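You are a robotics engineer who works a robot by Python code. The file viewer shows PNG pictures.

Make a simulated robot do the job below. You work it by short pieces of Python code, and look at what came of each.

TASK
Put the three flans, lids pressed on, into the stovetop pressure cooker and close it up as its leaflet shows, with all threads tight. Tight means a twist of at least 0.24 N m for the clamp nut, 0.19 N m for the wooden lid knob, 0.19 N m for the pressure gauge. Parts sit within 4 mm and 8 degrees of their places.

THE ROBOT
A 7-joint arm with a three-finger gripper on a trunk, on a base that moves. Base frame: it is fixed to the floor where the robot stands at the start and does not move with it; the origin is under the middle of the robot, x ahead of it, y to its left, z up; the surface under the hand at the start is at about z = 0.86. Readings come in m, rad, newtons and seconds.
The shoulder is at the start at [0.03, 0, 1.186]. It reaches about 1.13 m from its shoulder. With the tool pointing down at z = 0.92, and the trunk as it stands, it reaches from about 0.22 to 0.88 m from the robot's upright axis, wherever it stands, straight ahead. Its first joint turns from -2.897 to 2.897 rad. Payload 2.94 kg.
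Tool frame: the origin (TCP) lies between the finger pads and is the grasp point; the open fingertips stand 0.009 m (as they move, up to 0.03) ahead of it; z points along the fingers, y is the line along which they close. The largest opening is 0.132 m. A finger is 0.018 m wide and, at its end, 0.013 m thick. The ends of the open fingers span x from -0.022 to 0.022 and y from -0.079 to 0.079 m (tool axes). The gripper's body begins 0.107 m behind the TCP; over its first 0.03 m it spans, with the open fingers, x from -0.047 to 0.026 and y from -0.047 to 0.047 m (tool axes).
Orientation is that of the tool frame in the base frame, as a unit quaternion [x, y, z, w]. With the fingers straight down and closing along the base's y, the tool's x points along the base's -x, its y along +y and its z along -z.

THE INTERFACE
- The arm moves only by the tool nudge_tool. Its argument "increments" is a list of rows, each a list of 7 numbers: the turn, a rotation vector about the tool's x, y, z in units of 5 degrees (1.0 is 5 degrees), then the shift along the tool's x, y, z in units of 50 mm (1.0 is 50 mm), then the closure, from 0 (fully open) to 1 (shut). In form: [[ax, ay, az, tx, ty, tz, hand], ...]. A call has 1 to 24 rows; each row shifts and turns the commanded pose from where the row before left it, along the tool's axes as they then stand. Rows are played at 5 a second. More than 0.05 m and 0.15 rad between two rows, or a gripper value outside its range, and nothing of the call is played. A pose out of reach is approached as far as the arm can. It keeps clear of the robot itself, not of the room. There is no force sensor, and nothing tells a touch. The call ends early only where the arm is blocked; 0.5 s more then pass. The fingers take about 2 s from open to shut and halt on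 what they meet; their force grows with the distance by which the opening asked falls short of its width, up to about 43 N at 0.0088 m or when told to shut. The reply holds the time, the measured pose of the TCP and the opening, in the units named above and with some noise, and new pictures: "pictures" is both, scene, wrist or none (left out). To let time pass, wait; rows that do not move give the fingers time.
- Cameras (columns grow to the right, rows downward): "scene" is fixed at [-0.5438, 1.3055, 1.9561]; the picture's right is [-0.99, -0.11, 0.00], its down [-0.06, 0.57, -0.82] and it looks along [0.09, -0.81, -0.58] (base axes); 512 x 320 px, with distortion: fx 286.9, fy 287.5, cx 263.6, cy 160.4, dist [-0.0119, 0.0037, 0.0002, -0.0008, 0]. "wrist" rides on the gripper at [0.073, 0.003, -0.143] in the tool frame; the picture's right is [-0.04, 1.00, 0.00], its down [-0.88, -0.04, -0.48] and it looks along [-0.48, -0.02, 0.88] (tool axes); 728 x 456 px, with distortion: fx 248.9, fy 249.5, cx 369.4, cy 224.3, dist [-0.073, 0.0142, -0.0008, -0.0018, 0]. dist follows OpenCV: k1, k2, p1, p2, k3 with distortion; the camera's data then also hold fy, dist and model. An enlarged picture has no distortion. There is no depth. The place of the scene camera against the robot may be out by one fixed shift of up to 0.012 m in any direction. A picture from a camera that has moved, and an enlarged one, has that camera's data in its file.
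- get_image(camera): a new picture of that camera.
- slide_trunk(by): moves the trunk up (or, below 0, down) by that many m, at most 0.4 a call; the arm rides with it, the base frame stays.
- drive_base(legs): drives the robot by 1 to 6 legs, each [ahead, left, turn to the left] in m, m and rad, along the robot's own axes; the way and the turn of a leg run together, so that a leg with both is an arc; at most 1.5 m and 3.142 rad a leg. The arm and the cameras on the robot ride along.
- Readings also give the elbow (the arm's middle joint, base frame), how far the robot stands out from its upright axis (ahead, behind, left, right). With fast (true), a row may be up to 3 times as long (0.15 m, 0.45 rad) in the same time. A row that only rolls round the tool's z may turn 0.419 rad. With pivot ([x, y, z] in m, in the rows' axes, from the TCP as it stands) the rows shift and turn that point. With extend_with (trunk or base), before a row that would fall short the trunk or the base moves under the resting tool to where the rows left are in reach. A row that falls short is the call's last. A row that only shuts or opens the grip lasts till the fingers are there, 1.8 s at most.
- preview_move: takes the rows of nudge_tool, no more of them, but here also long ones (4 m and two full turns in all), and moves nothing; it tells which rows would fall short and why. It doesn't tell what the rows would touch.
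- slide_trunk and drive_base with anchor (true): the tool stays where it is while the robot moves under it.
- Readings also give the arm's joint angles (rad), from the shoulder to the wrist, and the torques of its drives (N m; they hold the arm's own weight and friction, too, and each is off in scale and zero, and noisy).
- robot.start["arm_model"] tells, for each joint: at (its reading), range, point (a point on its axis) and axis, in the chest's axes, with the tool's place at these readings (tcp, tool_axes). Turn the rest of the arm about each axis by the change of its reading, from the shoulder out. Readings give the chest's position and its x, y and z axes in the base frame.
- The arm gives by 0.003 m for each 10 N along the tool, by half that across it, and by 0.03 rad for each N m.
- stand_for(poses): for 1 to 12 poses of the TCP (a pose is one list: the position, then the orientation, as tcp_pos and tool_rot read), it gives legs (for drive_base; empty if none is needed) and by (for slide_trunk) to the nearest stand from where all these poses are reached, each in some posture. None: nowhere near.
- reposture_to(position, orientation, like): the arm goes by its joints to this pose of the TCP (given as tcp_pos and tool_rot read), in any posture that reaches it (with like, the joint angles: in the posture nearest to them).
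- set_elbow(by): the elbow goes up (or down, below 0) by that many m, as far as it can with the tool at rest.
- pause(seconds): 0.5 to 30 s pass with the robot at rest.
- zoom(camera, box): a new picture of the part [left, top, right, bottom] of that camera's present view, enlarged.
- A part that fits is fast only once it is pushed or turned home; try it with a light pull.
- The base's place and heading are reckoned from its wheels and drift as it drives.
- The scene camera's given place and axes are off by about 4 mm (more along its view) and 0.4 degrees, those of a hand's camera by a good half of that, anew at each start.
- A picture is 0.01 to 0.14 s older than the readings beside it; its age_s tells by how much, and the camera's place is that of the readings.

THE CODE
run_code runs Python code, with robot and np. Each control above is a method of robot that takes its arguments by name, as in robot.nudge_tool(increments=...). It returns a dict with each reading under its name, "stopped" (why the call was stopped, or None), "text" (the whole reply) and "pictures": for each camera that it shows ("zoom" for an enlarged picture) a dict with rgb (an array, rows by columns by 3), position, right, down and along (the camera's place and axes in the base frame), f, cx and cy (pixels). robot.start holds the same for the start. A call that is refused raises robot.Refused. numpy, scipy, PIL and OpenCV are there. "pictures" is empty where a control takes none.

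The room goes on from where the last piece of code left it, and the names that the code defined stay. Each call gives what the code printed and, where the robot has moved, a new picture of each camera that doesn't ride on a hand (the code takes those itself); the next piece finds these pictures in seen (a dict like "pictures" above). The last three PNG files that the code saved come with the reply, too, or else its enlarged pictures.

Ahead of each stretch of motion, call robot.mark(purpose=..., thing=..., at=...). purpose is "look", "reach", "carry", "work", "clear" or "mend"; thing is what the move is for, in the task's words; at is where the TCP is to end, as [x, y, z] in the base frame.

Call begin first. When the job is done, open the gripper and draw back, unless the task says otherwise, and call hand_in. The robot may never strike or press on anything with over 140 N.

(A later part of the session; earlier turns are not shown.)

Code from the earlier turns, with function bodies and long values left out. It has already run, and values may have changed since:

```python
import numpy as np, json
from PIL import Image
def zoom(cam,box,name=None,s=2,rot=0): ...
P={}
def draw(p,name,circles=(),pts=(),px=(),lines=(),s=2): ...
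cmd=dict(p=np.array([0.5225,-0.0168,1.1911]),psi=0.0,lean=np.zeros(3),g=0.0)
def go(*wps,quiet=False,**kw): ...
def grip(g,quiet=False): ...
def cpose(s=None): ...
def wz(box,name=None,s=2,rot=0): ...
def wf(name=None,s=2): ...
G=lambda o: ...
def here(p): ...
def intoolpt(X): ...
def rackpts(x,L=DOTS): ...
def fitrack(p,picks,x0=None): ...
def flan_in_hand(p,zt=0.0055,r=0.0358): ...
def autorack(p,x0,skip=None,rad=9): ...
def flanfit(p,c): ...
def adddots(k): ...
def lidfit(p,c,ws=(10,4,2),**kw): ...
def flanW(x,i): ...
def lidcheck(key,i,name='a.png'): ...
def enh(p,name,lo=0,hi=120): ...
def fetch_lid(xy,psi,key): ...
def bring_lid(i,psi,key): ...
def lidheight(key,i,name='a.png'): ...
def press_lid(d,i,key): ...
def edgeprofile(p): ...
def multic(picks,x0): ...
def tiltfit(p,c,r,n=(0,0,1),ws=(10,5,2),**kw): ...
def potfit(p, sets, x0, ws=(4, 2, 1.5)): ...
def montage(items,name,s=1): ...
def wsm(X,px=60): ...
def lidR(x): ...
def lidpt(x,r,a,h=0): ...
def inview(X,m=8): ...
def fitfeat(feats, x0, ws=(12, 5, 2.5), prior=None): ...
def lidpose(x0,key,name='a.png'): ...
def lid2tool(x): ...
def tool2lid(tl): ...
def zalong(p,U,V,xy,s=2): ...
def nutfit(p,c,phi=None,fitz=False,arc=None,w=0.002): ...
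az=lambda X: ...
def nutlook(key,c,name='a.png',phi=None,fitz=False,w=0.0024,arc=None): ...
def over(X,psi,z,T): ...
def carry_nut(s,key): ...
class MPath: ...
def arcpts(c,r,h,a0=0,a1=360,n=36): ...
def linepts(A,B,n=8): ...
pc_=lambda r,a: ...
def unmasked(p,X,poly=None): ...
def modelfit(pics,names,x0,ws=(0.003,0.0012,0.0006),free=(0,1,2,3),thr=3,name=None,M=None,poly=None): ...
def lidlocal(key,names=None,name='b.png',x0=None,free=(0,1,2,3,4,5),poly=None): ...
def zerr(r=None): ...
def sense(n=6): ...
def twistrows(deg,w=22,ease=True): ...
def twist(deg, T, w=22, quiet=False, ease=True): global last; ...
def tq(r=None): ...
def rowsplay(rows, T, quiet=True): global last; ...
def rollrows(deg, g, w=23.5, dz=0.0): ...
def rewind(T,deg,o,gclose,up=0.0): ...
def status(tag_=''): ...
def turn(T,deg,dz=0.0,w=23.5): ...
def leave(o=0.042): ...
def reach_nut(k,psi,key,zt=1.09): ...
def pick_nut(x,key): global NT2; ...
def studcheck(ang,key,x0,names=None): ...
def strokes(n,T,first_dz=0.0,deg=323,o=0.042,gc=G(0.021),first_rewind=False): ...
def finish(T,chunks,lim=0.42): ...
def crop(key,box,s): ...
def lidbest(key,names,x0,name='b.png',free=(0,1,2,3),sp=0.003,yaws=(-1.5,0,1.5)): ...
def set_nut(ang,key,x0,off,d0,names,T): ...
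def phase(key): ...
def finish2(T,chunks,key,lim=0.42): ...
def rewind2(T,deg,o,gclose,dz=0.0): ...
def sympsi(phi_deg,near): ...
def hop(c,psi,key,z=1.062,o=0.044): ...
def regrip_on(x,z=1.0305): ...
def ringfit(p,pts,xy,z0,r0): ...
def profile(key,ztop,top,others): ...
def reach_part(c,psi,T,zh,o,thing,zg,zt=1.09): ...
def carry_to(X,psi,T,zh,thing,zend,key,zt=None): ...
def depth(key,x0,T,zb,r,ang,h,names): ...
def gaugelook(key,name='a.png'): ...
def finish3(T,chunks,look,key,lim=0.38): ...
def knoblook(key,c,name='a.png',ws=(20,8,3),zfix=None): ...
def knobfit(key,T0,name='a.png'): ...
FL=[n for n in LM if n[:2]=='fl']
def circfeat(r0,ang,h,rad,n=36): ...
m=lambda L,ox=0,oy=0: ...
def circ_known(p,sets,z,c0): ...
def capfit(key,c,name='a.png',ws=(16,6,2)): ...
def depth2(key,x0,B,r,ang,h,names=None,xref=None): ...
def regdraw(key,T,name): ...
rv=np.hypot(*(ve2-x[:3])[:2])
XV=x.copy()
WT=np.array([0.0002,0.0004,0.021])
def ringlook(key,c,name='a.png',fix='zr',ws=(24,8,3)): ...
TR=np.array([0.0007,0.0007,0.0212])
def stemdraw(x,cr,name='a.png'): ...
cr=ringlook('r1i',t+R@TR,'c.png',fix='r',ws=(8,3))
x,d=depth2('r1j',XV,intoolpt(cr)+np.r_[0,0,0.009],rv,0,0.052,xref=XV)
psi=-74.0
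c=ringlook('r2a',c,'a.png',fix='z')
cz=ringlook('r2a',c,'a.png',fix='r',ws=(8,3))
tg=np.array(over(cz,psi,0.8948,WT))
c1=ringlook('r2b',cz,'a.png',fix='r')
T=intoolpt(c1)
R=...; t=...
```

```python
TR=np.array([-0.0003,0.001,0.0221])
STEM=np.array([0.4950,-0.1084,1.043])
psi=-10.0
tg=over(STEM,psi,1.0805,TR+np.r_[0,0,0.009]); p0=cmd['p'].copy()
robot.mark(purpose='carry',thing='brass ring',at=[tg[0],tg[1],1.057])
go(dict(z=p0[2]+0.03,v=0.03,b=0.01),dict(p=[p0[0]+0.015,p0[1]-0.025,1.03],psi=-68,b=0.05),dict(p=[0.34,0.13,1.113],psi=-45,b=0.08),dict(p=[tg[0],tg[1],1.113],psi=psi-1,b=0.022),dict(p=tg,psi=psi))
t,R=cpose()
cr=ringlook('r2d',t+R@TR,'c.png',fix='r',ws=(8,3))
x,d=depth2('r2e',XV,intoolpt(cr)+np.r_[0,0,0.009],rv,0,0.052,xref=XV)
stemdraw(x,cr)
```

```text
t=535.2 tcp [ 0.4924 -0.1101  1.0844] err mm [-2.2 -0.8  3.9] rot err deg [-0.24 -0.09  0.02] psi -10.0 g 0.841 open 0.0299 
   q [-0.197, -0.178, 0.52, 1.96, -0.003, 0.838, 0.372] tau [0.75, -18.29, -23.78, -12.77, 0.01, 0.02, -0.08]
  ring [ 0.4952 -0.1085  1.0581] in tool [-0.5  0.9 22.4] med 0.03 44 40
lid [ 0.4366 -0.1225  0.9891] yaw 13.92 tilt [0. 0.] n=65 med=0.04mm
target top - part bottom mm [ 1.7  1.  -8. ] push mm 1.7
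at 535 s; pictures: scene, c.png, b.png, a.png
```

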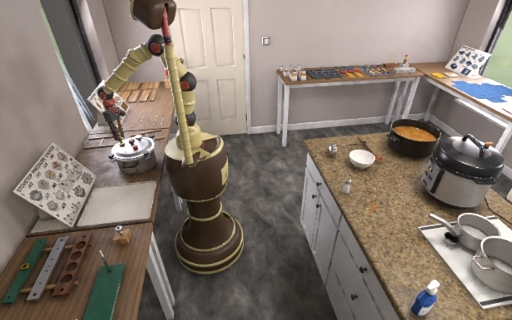

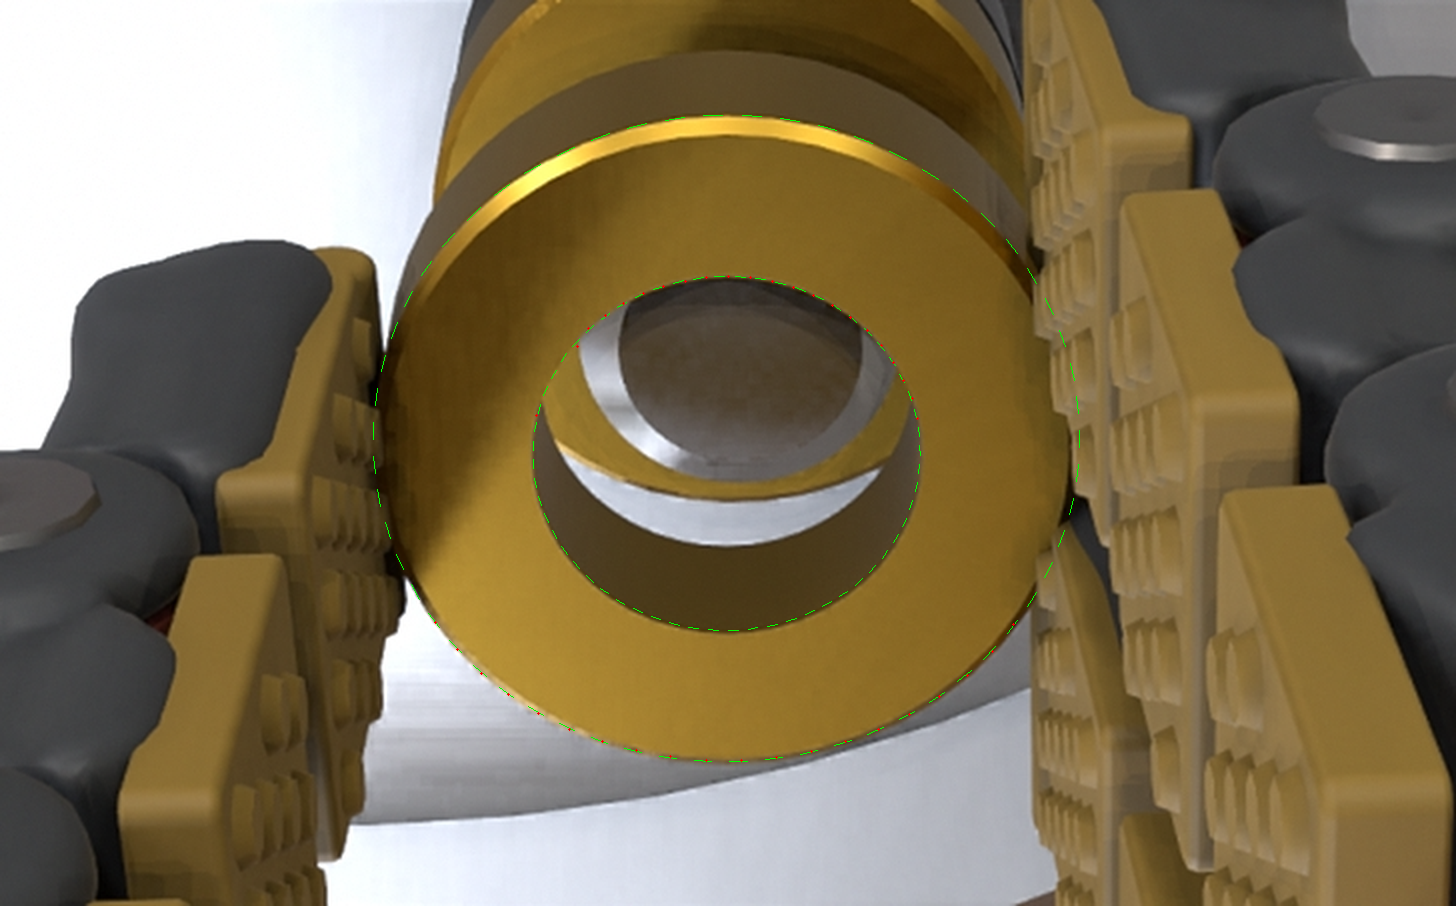

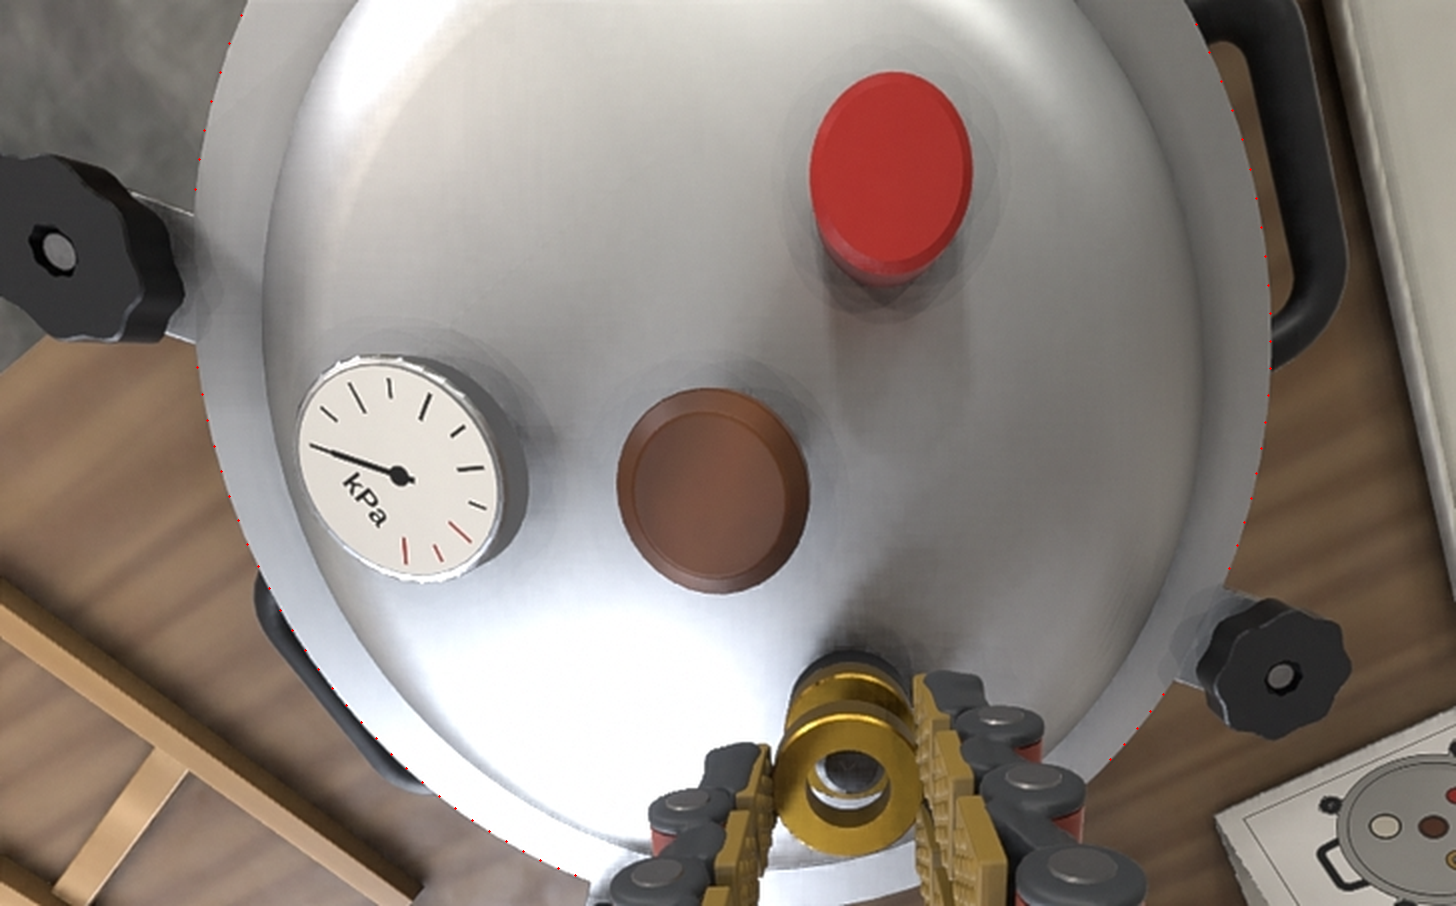

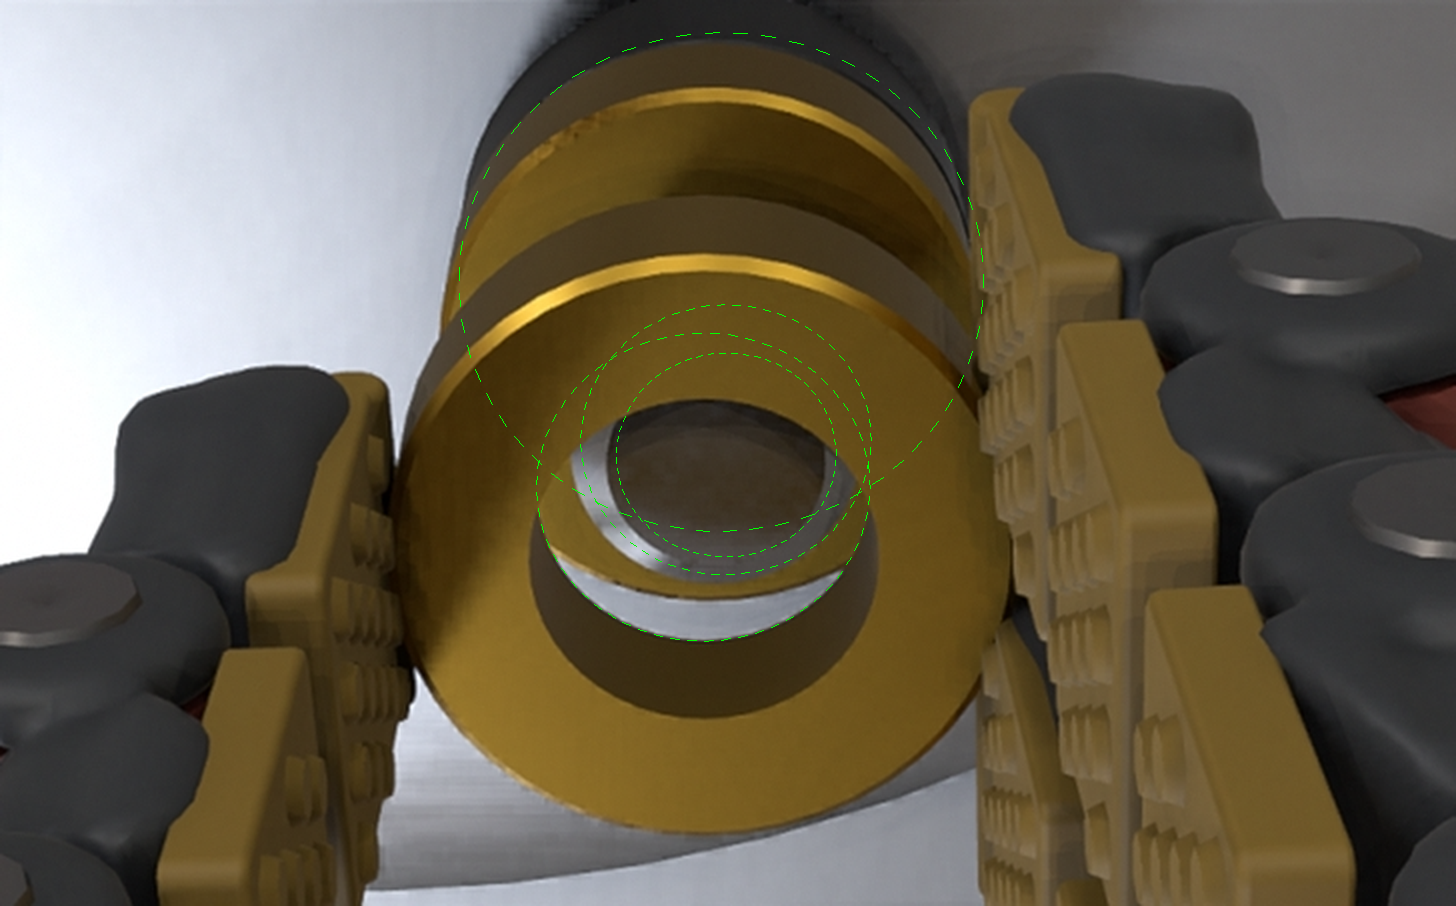

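```python
go(dict(dp=[0.0011,0.0003,-0.004],v=0.02,b=0.001),dict(dp=[0,0,-0.0042],v=0.015))
t,R=cpose()
cr=ringlook('r2g',t+R@TR,'c.png',fix='r',ws=(8,3))
x,d=depth2('r2h',XV,intoolpt(cr)+np.r_[0,0,0.009],rv,0,0.052,xref=XV)
stemdraw(x,cr)
```

```text
t=535.9 tcp [ 0.4929 -0.1121  1.0744] err mm [-2.8 -3.1  2.1] rot err deg [-0.23  0.02  0.02] psi -10.0 g 0.841 open 0.0299 
   q [-0.195, -0.166, 0.531, 1.958, -0.003, 0.817, 0.372] tau [0.79, -19.53, -24.22, -12.11, 0.0, -0.1, -0.09]
  ring [ 0.4963 -0.1082  1.05  ] in tool [-0.5  0.9 22.3] med 0.02 46 40
lid [ 0.4354 -0.1222  0.9907] yaw 13.92 tilt [0. 0.] n=64 med=0.04mm
target top - part bottom mm [-0.5  1.   1.7] push mm 0.2
at 536 s; pictures: scene, c.png, b.png, a.png
```

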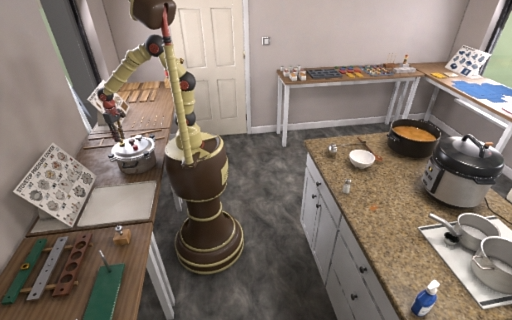

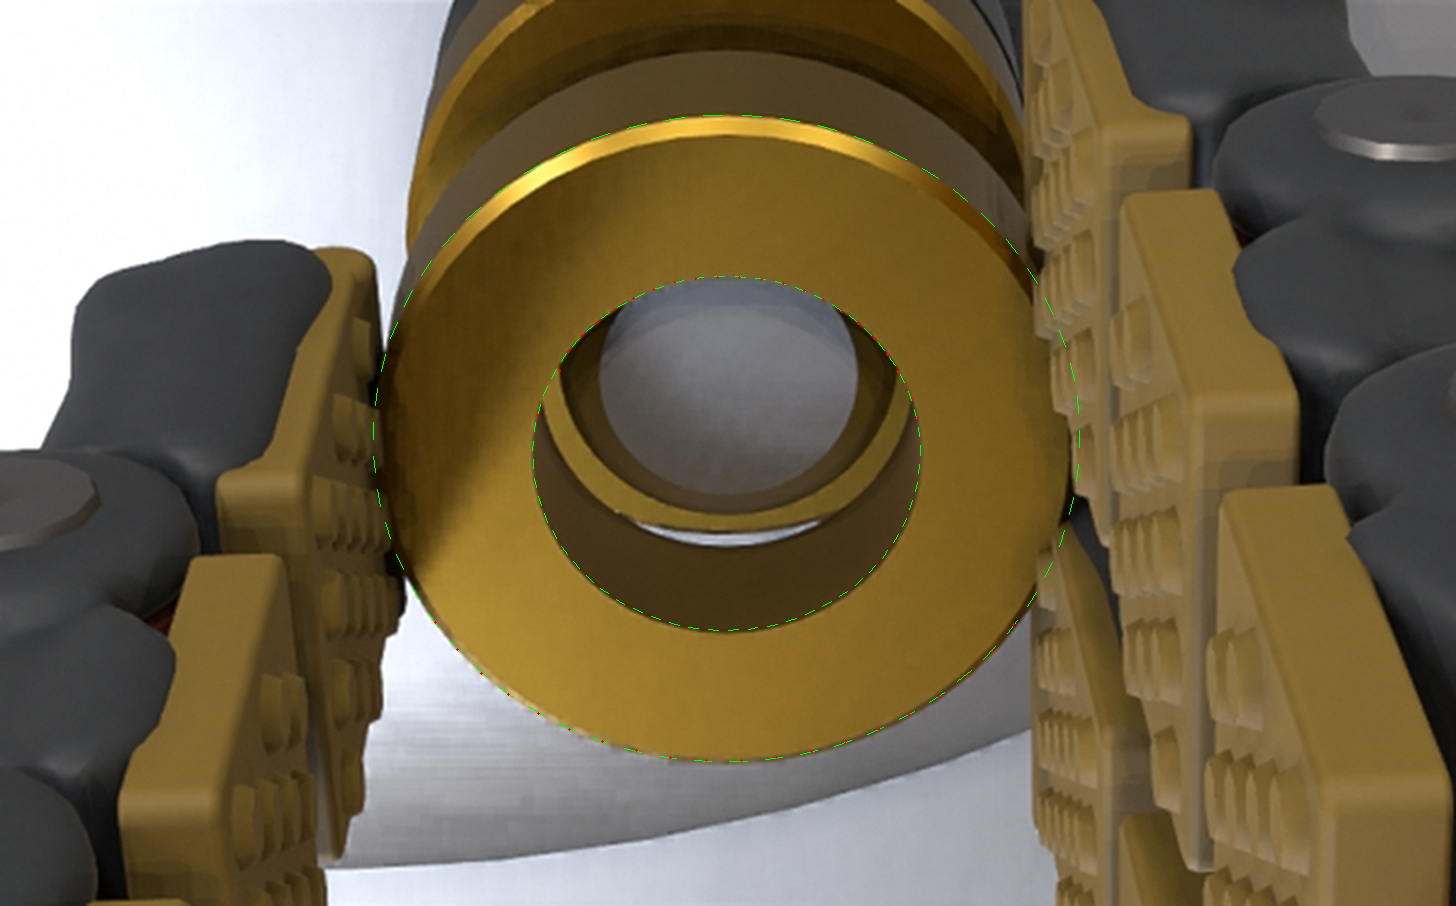

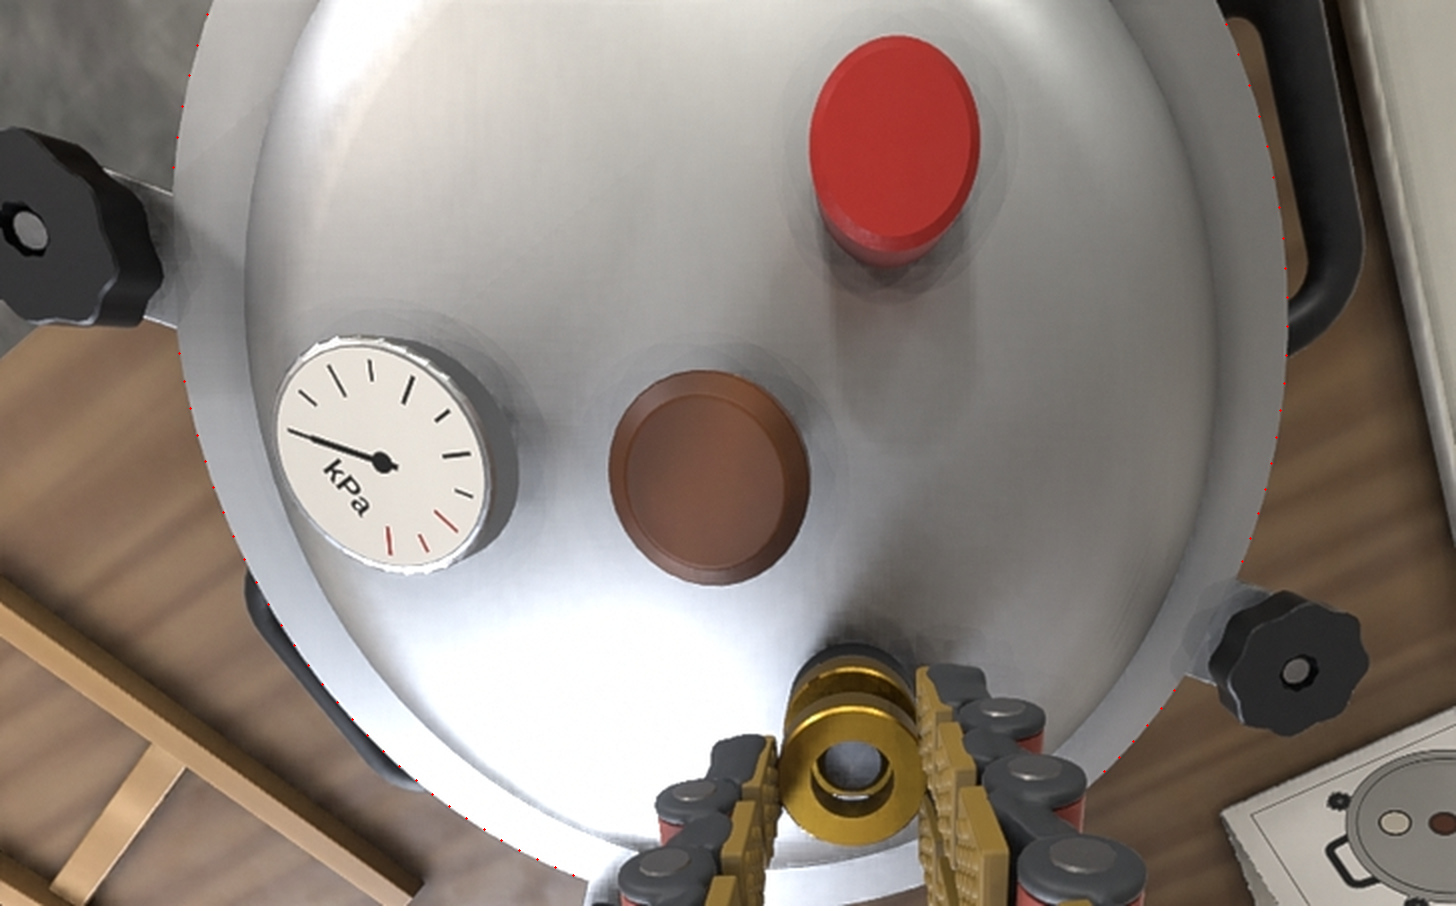

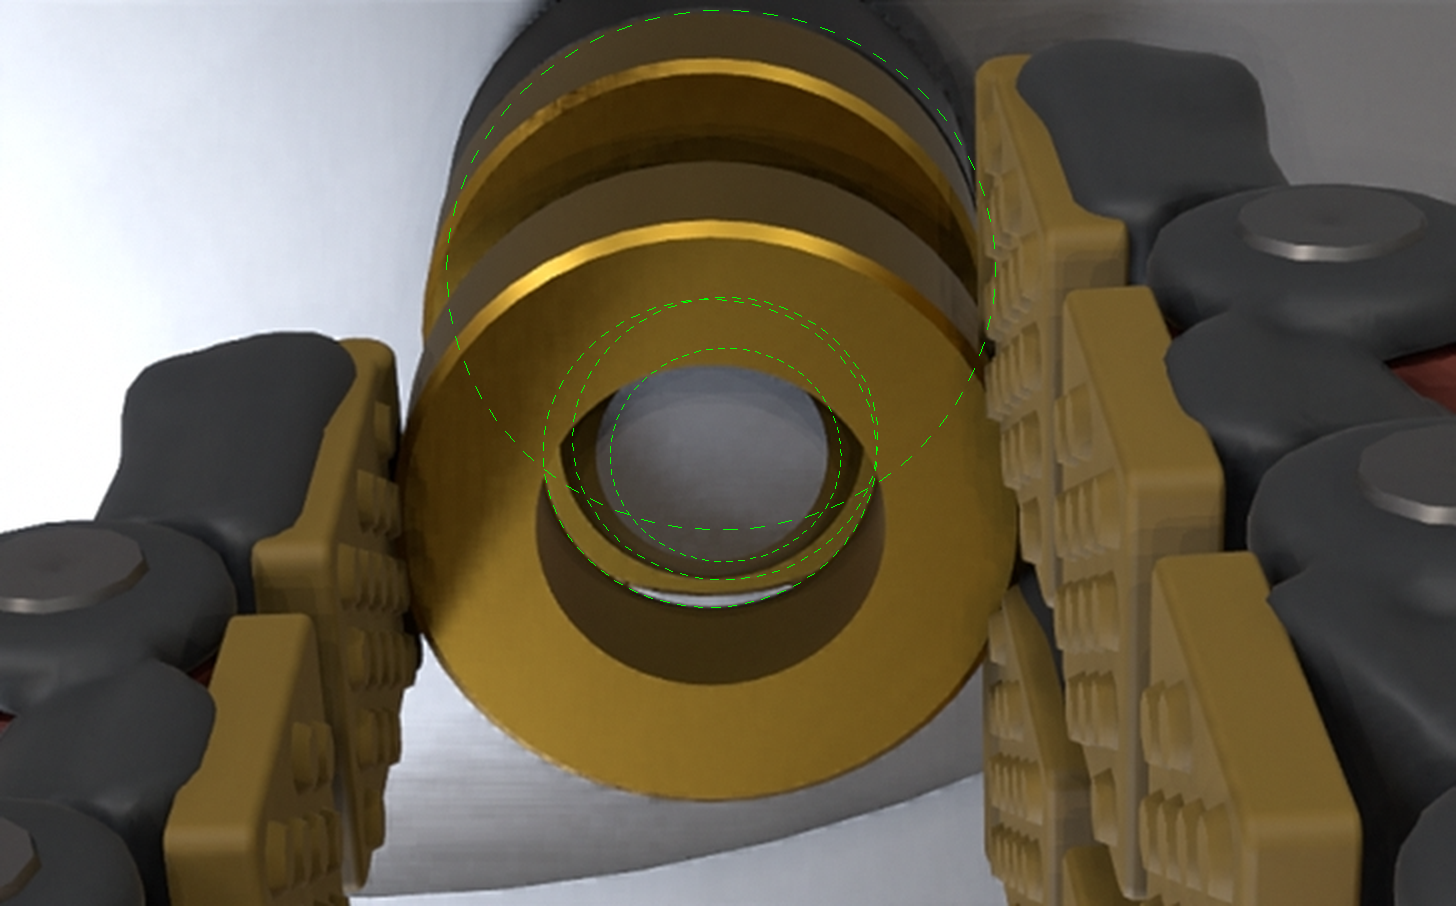

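```python
go(dict(dp=[-0.0004,0.0001,-0.002],v=0.015,b=0.0005),dict(dp=[0,0,-0.009],v=0.025,b=0.001),dict(dp=[0,0,-0.0045],v=0.012))
t,R=cpose()
cr=ringlook('r2i',t+R@TR,'c.png',fix='r',ws=(8,3))
x,d=depth2('r2j',XV,intoolpt(cr)+np.r_[0,0,0.009],rv,0,0.052,xref=XV)
stemdraw(x,cr)
```

```text
t=536.4 tcp [ 0.4935 -0.1105  1.0613] err mm [-1.8 -1.6  4.5] rot err deg [-0.23  0.02  0.02] psi -10.0 g 0.841 open 0.0299 
   q [-0.197, -0.154, 0.546, 1.963, -0.003, 0.782, 0.374] tau [1.07, -18.21, -21.78, -10.68, -0.1, 0.17, -0.02]
  ring [ 0.4956 -0.108   1.0352] in tool [-0.2  1.  21.6] med 0.02 45 40
lid [ 0.4353 -0.123   0.9889] yaw 13.92 tilt [0. 0.] n=61 med=0.03mm
target top - part bottom mm [ 0.  -0.  14.7] push mm 2.0
at 536 s; pictures: scene, c.png, b.png, a.png
```

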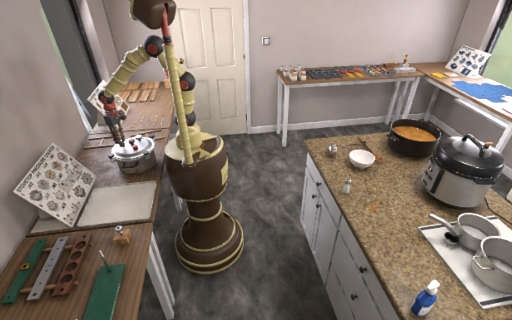

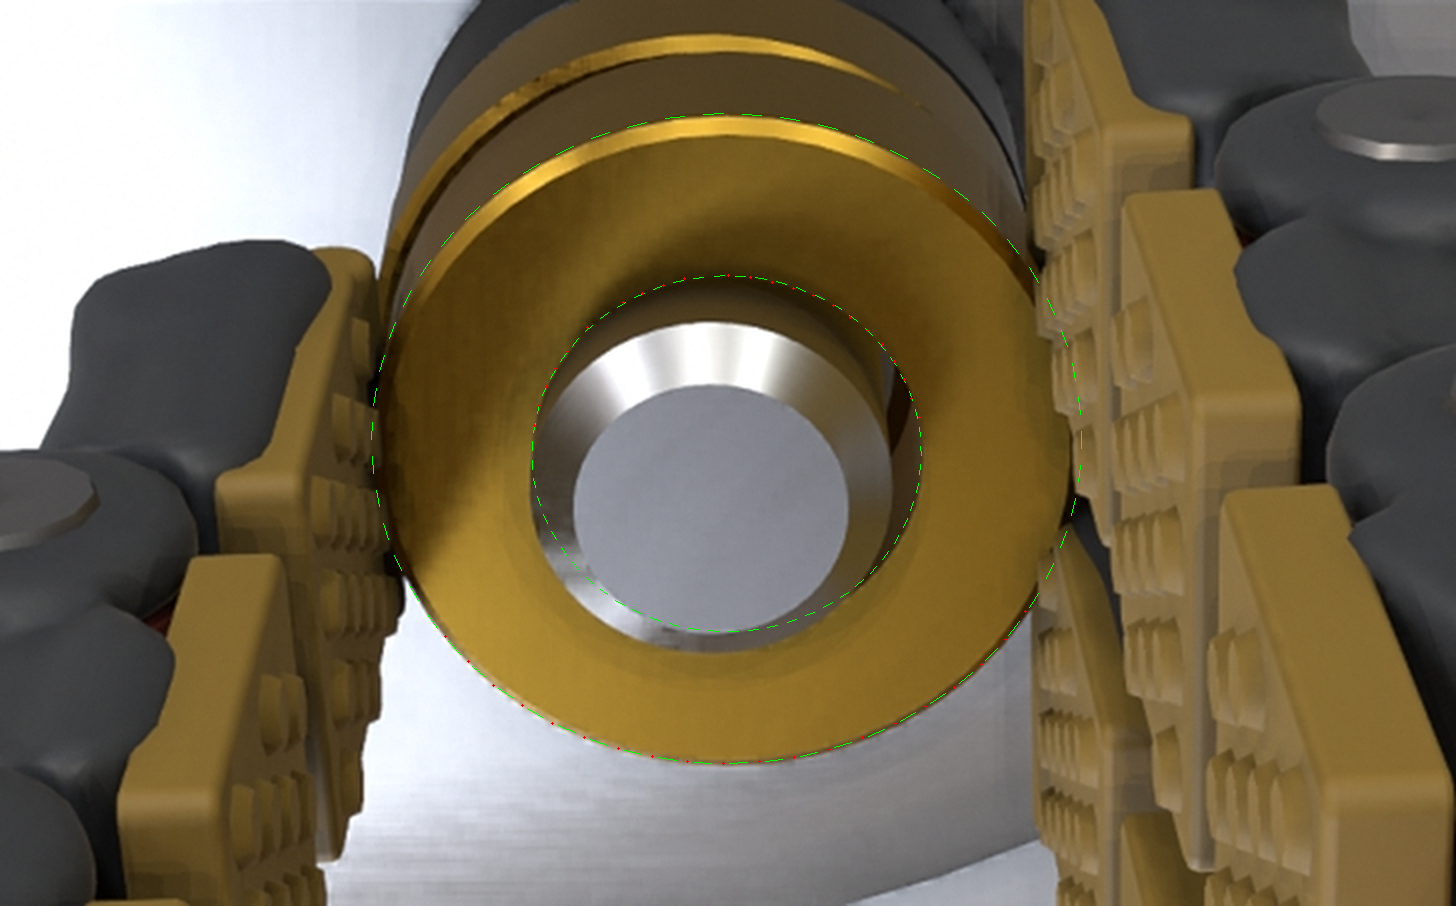

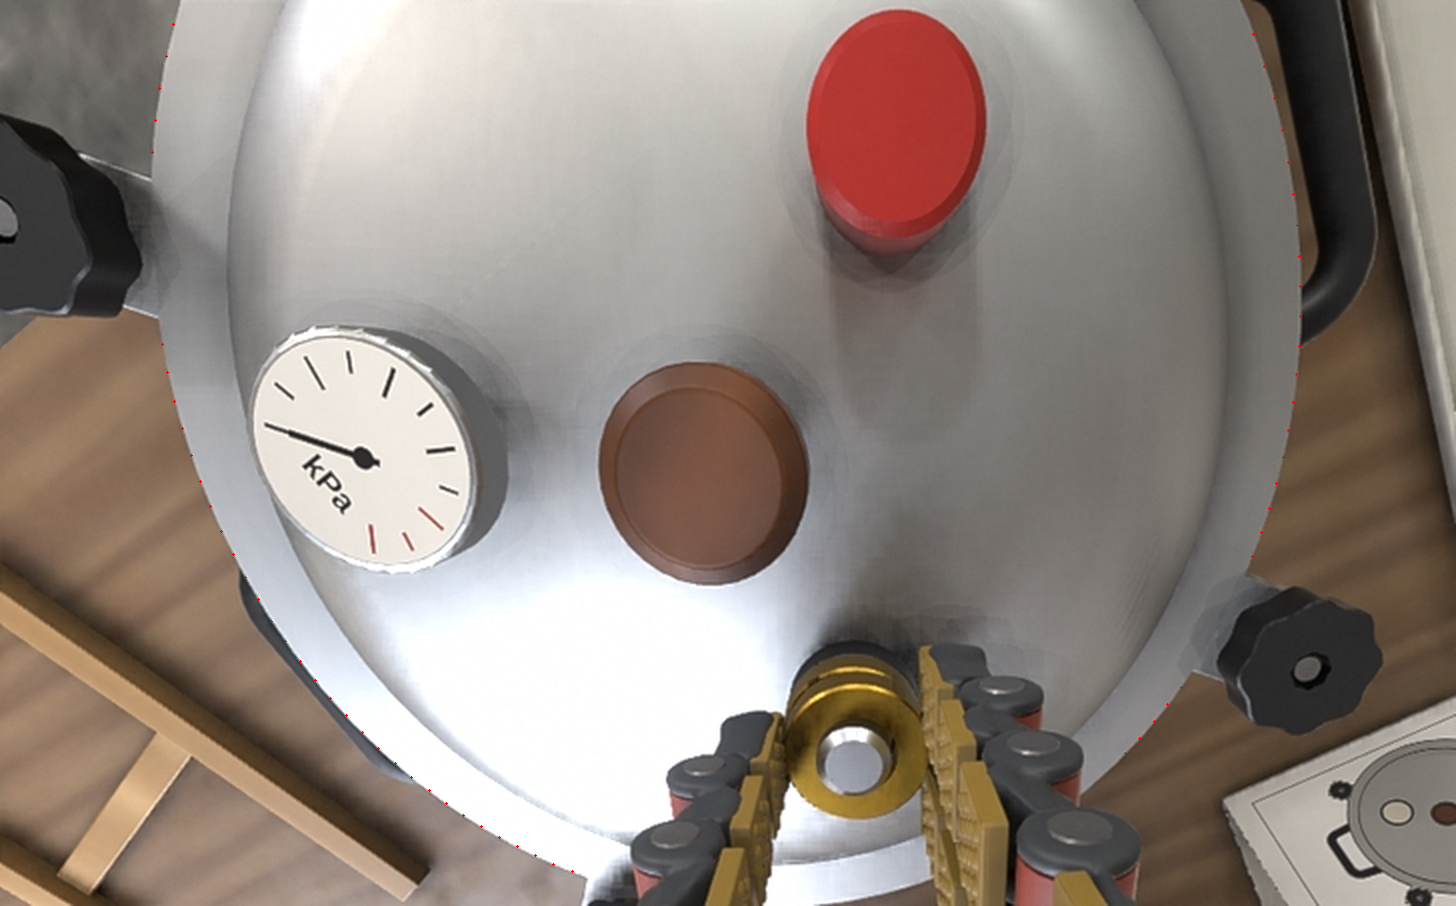

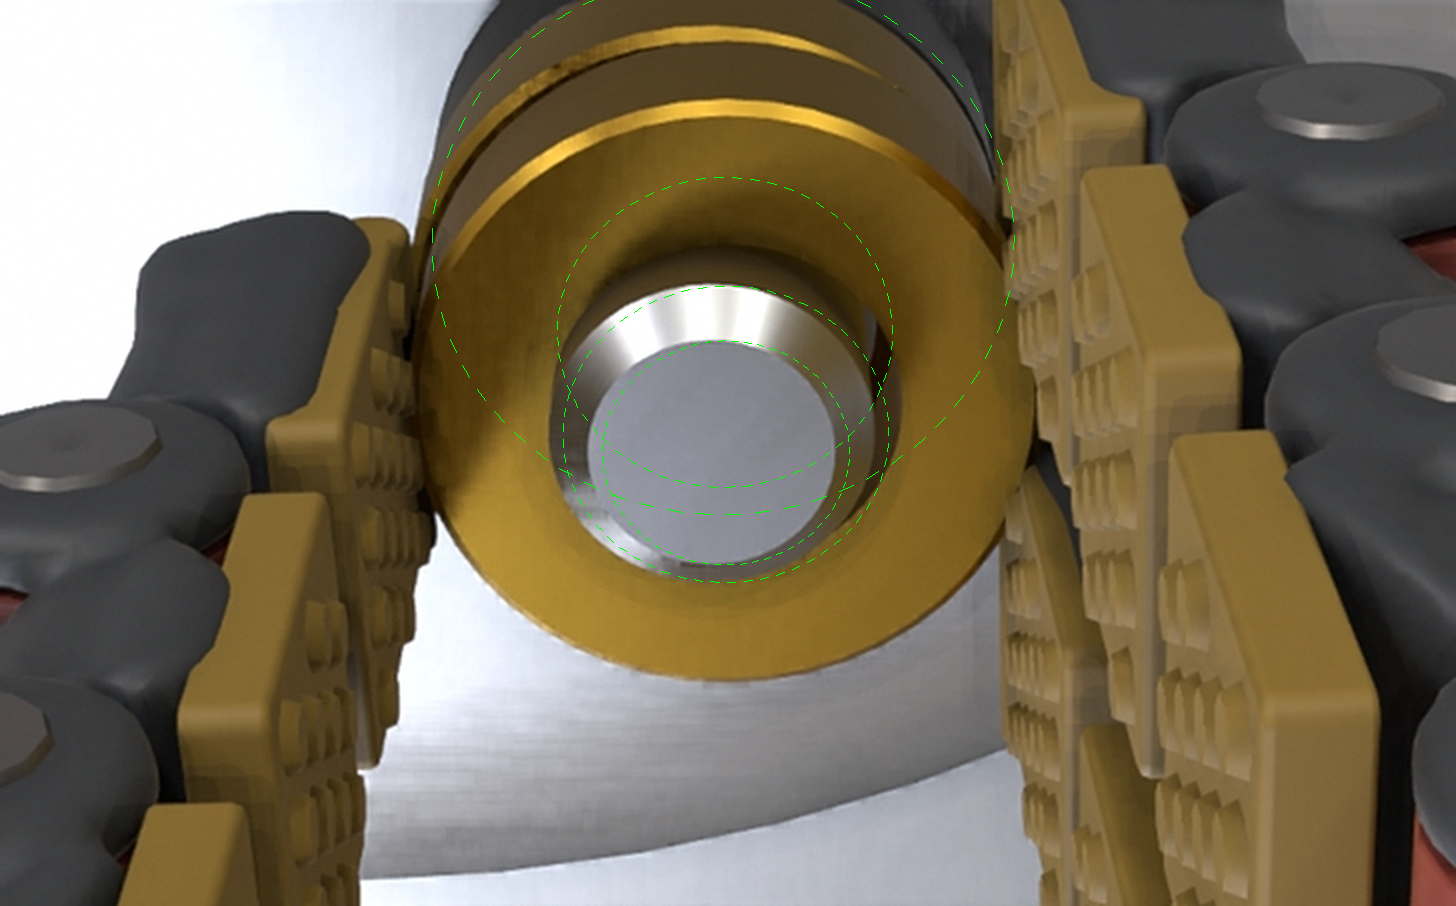

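```python
p0=cmd['p'].copy()
robot.mark(purpose='clear',thing='brass ring',at=[float(p0[0]),float(p0[1]),1.20])
grip(G(0.045))
t,R=cpose(); P['r2k']=wsm(t+R@TR,50); draw(here(P['r2k']),'c.png')
go(dict(z=1.085,v=0.06,b=0.006),dict(z=1.12,g=G(0.06),b=0.02),dict(p=[p0[0],p0[1],1.20],g=G(0.10)))
P['fin']=wf('w.png')
x=lidlocal('fin2',names=FL,x0=XV,free=(0,1,2))
```

```text
t=537.3 tcp [ 0.4929 -0.1114  1.0604] err mm [-2.4 -2.5  3.6] rot err deg [-0.23  0.02  0.48] psi -10.0 g 0.659 open 0.0446 
   q [-0.197, -0.155, 0.548, 1.965, -0.003, 0.778, 0.365] tau [0.87, -19.49, -23.9, -11.89, 0.0, -0.03, -0.07]
t=539.2 tcp [ 0.493  -0.1101  1.2032] err mm [-2.3 -1.2  3.2] rot err deg [-0.25 -0.21  0.24] psi -10.0 g 0.242 open 0.0998 
   q [-0.201, -0.237, 0.38, 1.874, -0.005, 1.119, 0.372] tau [0.43, -16.14, -22.44, -14.63, 0.05, -0.05, -0.04]
lid [ 0.4353 -0.1227  0.9895] yaw 13.92 tilt [0. 0.] n=83 med=0.06mm
at 539 s; pictures: scene, c.png, w.png, b.png
```

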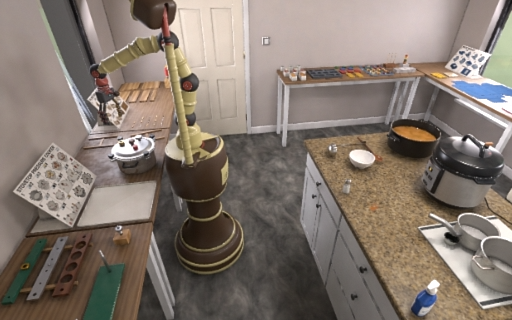

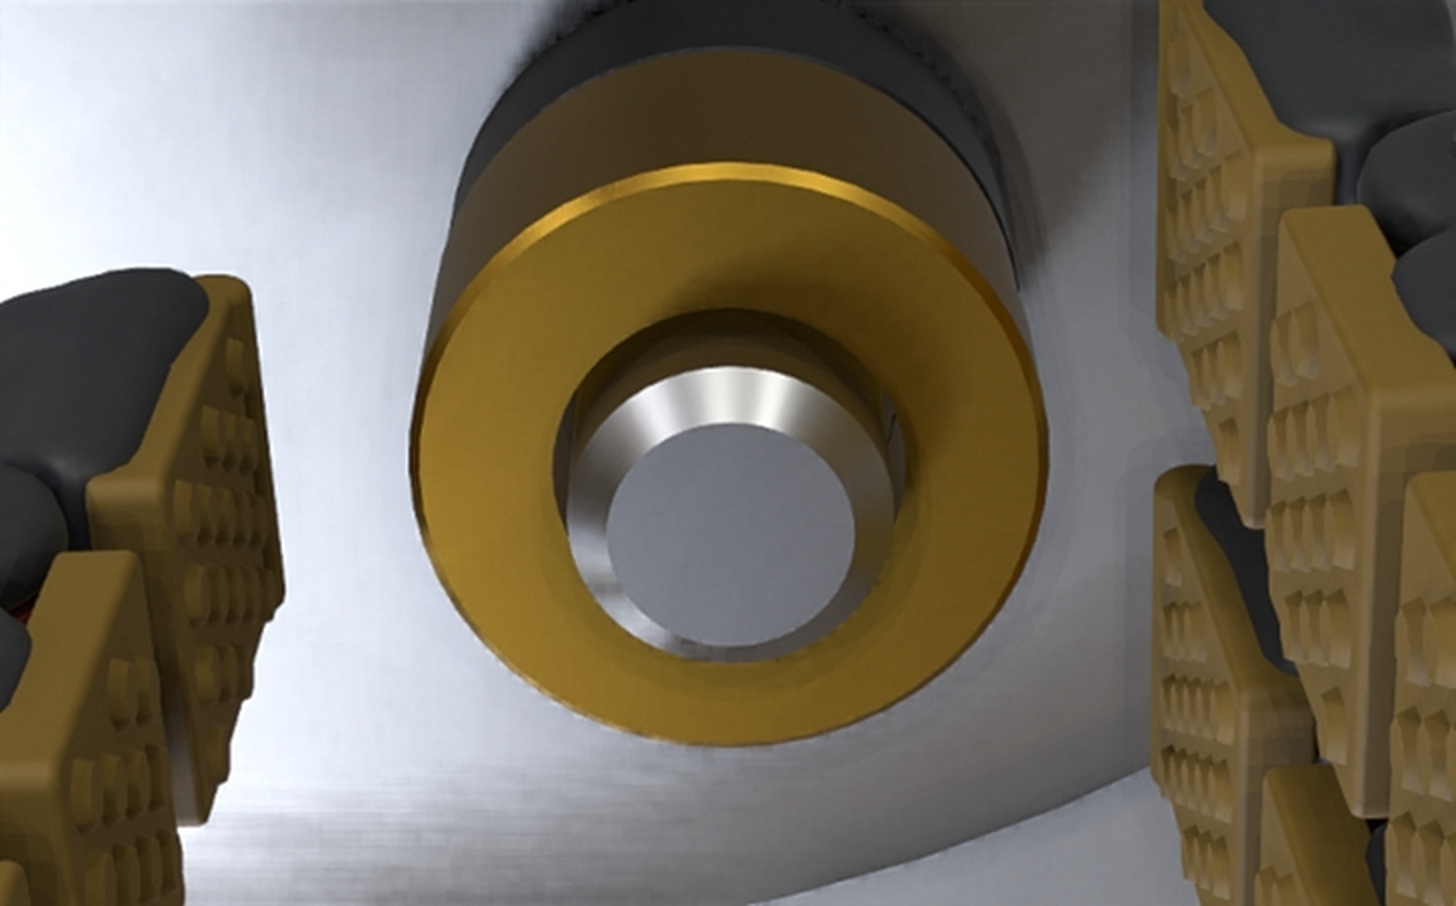

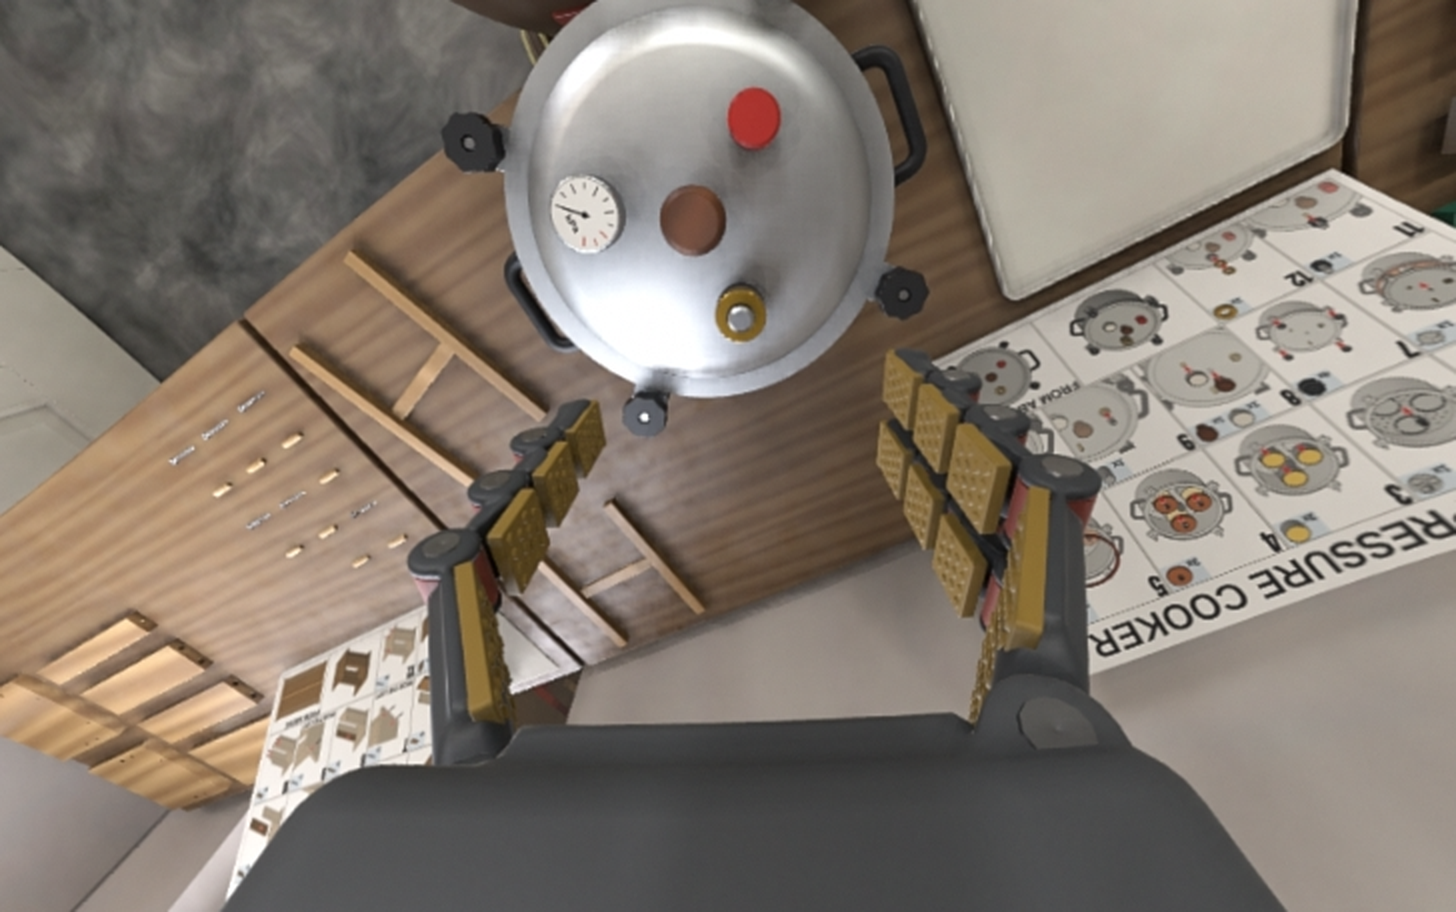

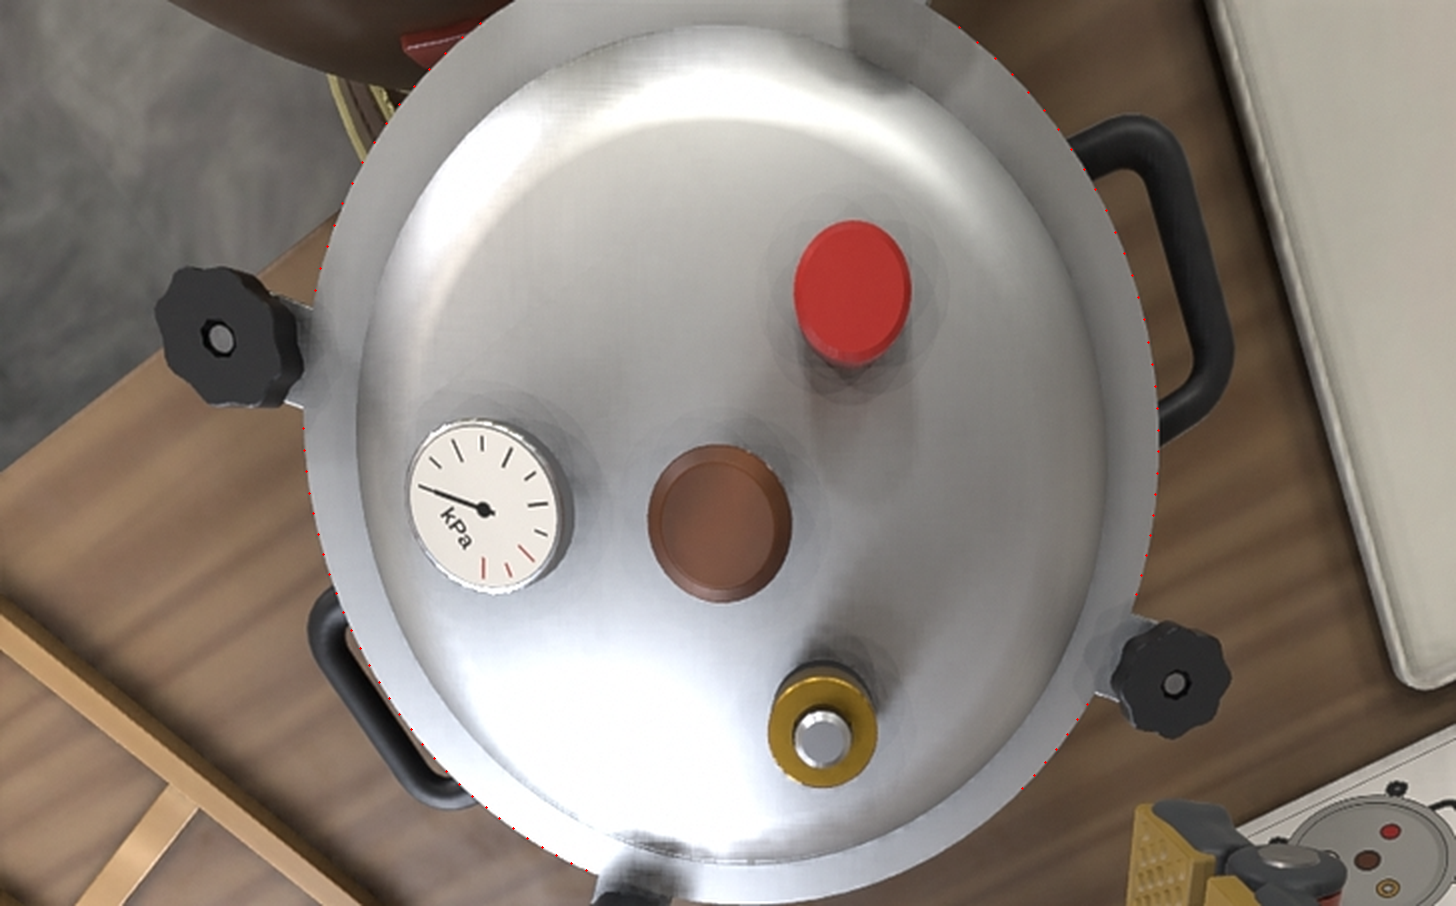

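```python
zoom('scene',[104,130,164,175],'a.png')
zoom('scene',[10,138,100,228],'b.png')
p=wz([470,80,728,300]); Image.fromarray(np.asarray(p['rgb']).astype('uint8')).rotate(180).resize((1456,int(1456*p['rgb'].shape[0]/p['rgb'].shape[1])),Image.LANCZOS).save('c.png')
```

```text
at 539 s; pictures: a.png, b.png, c.png
```

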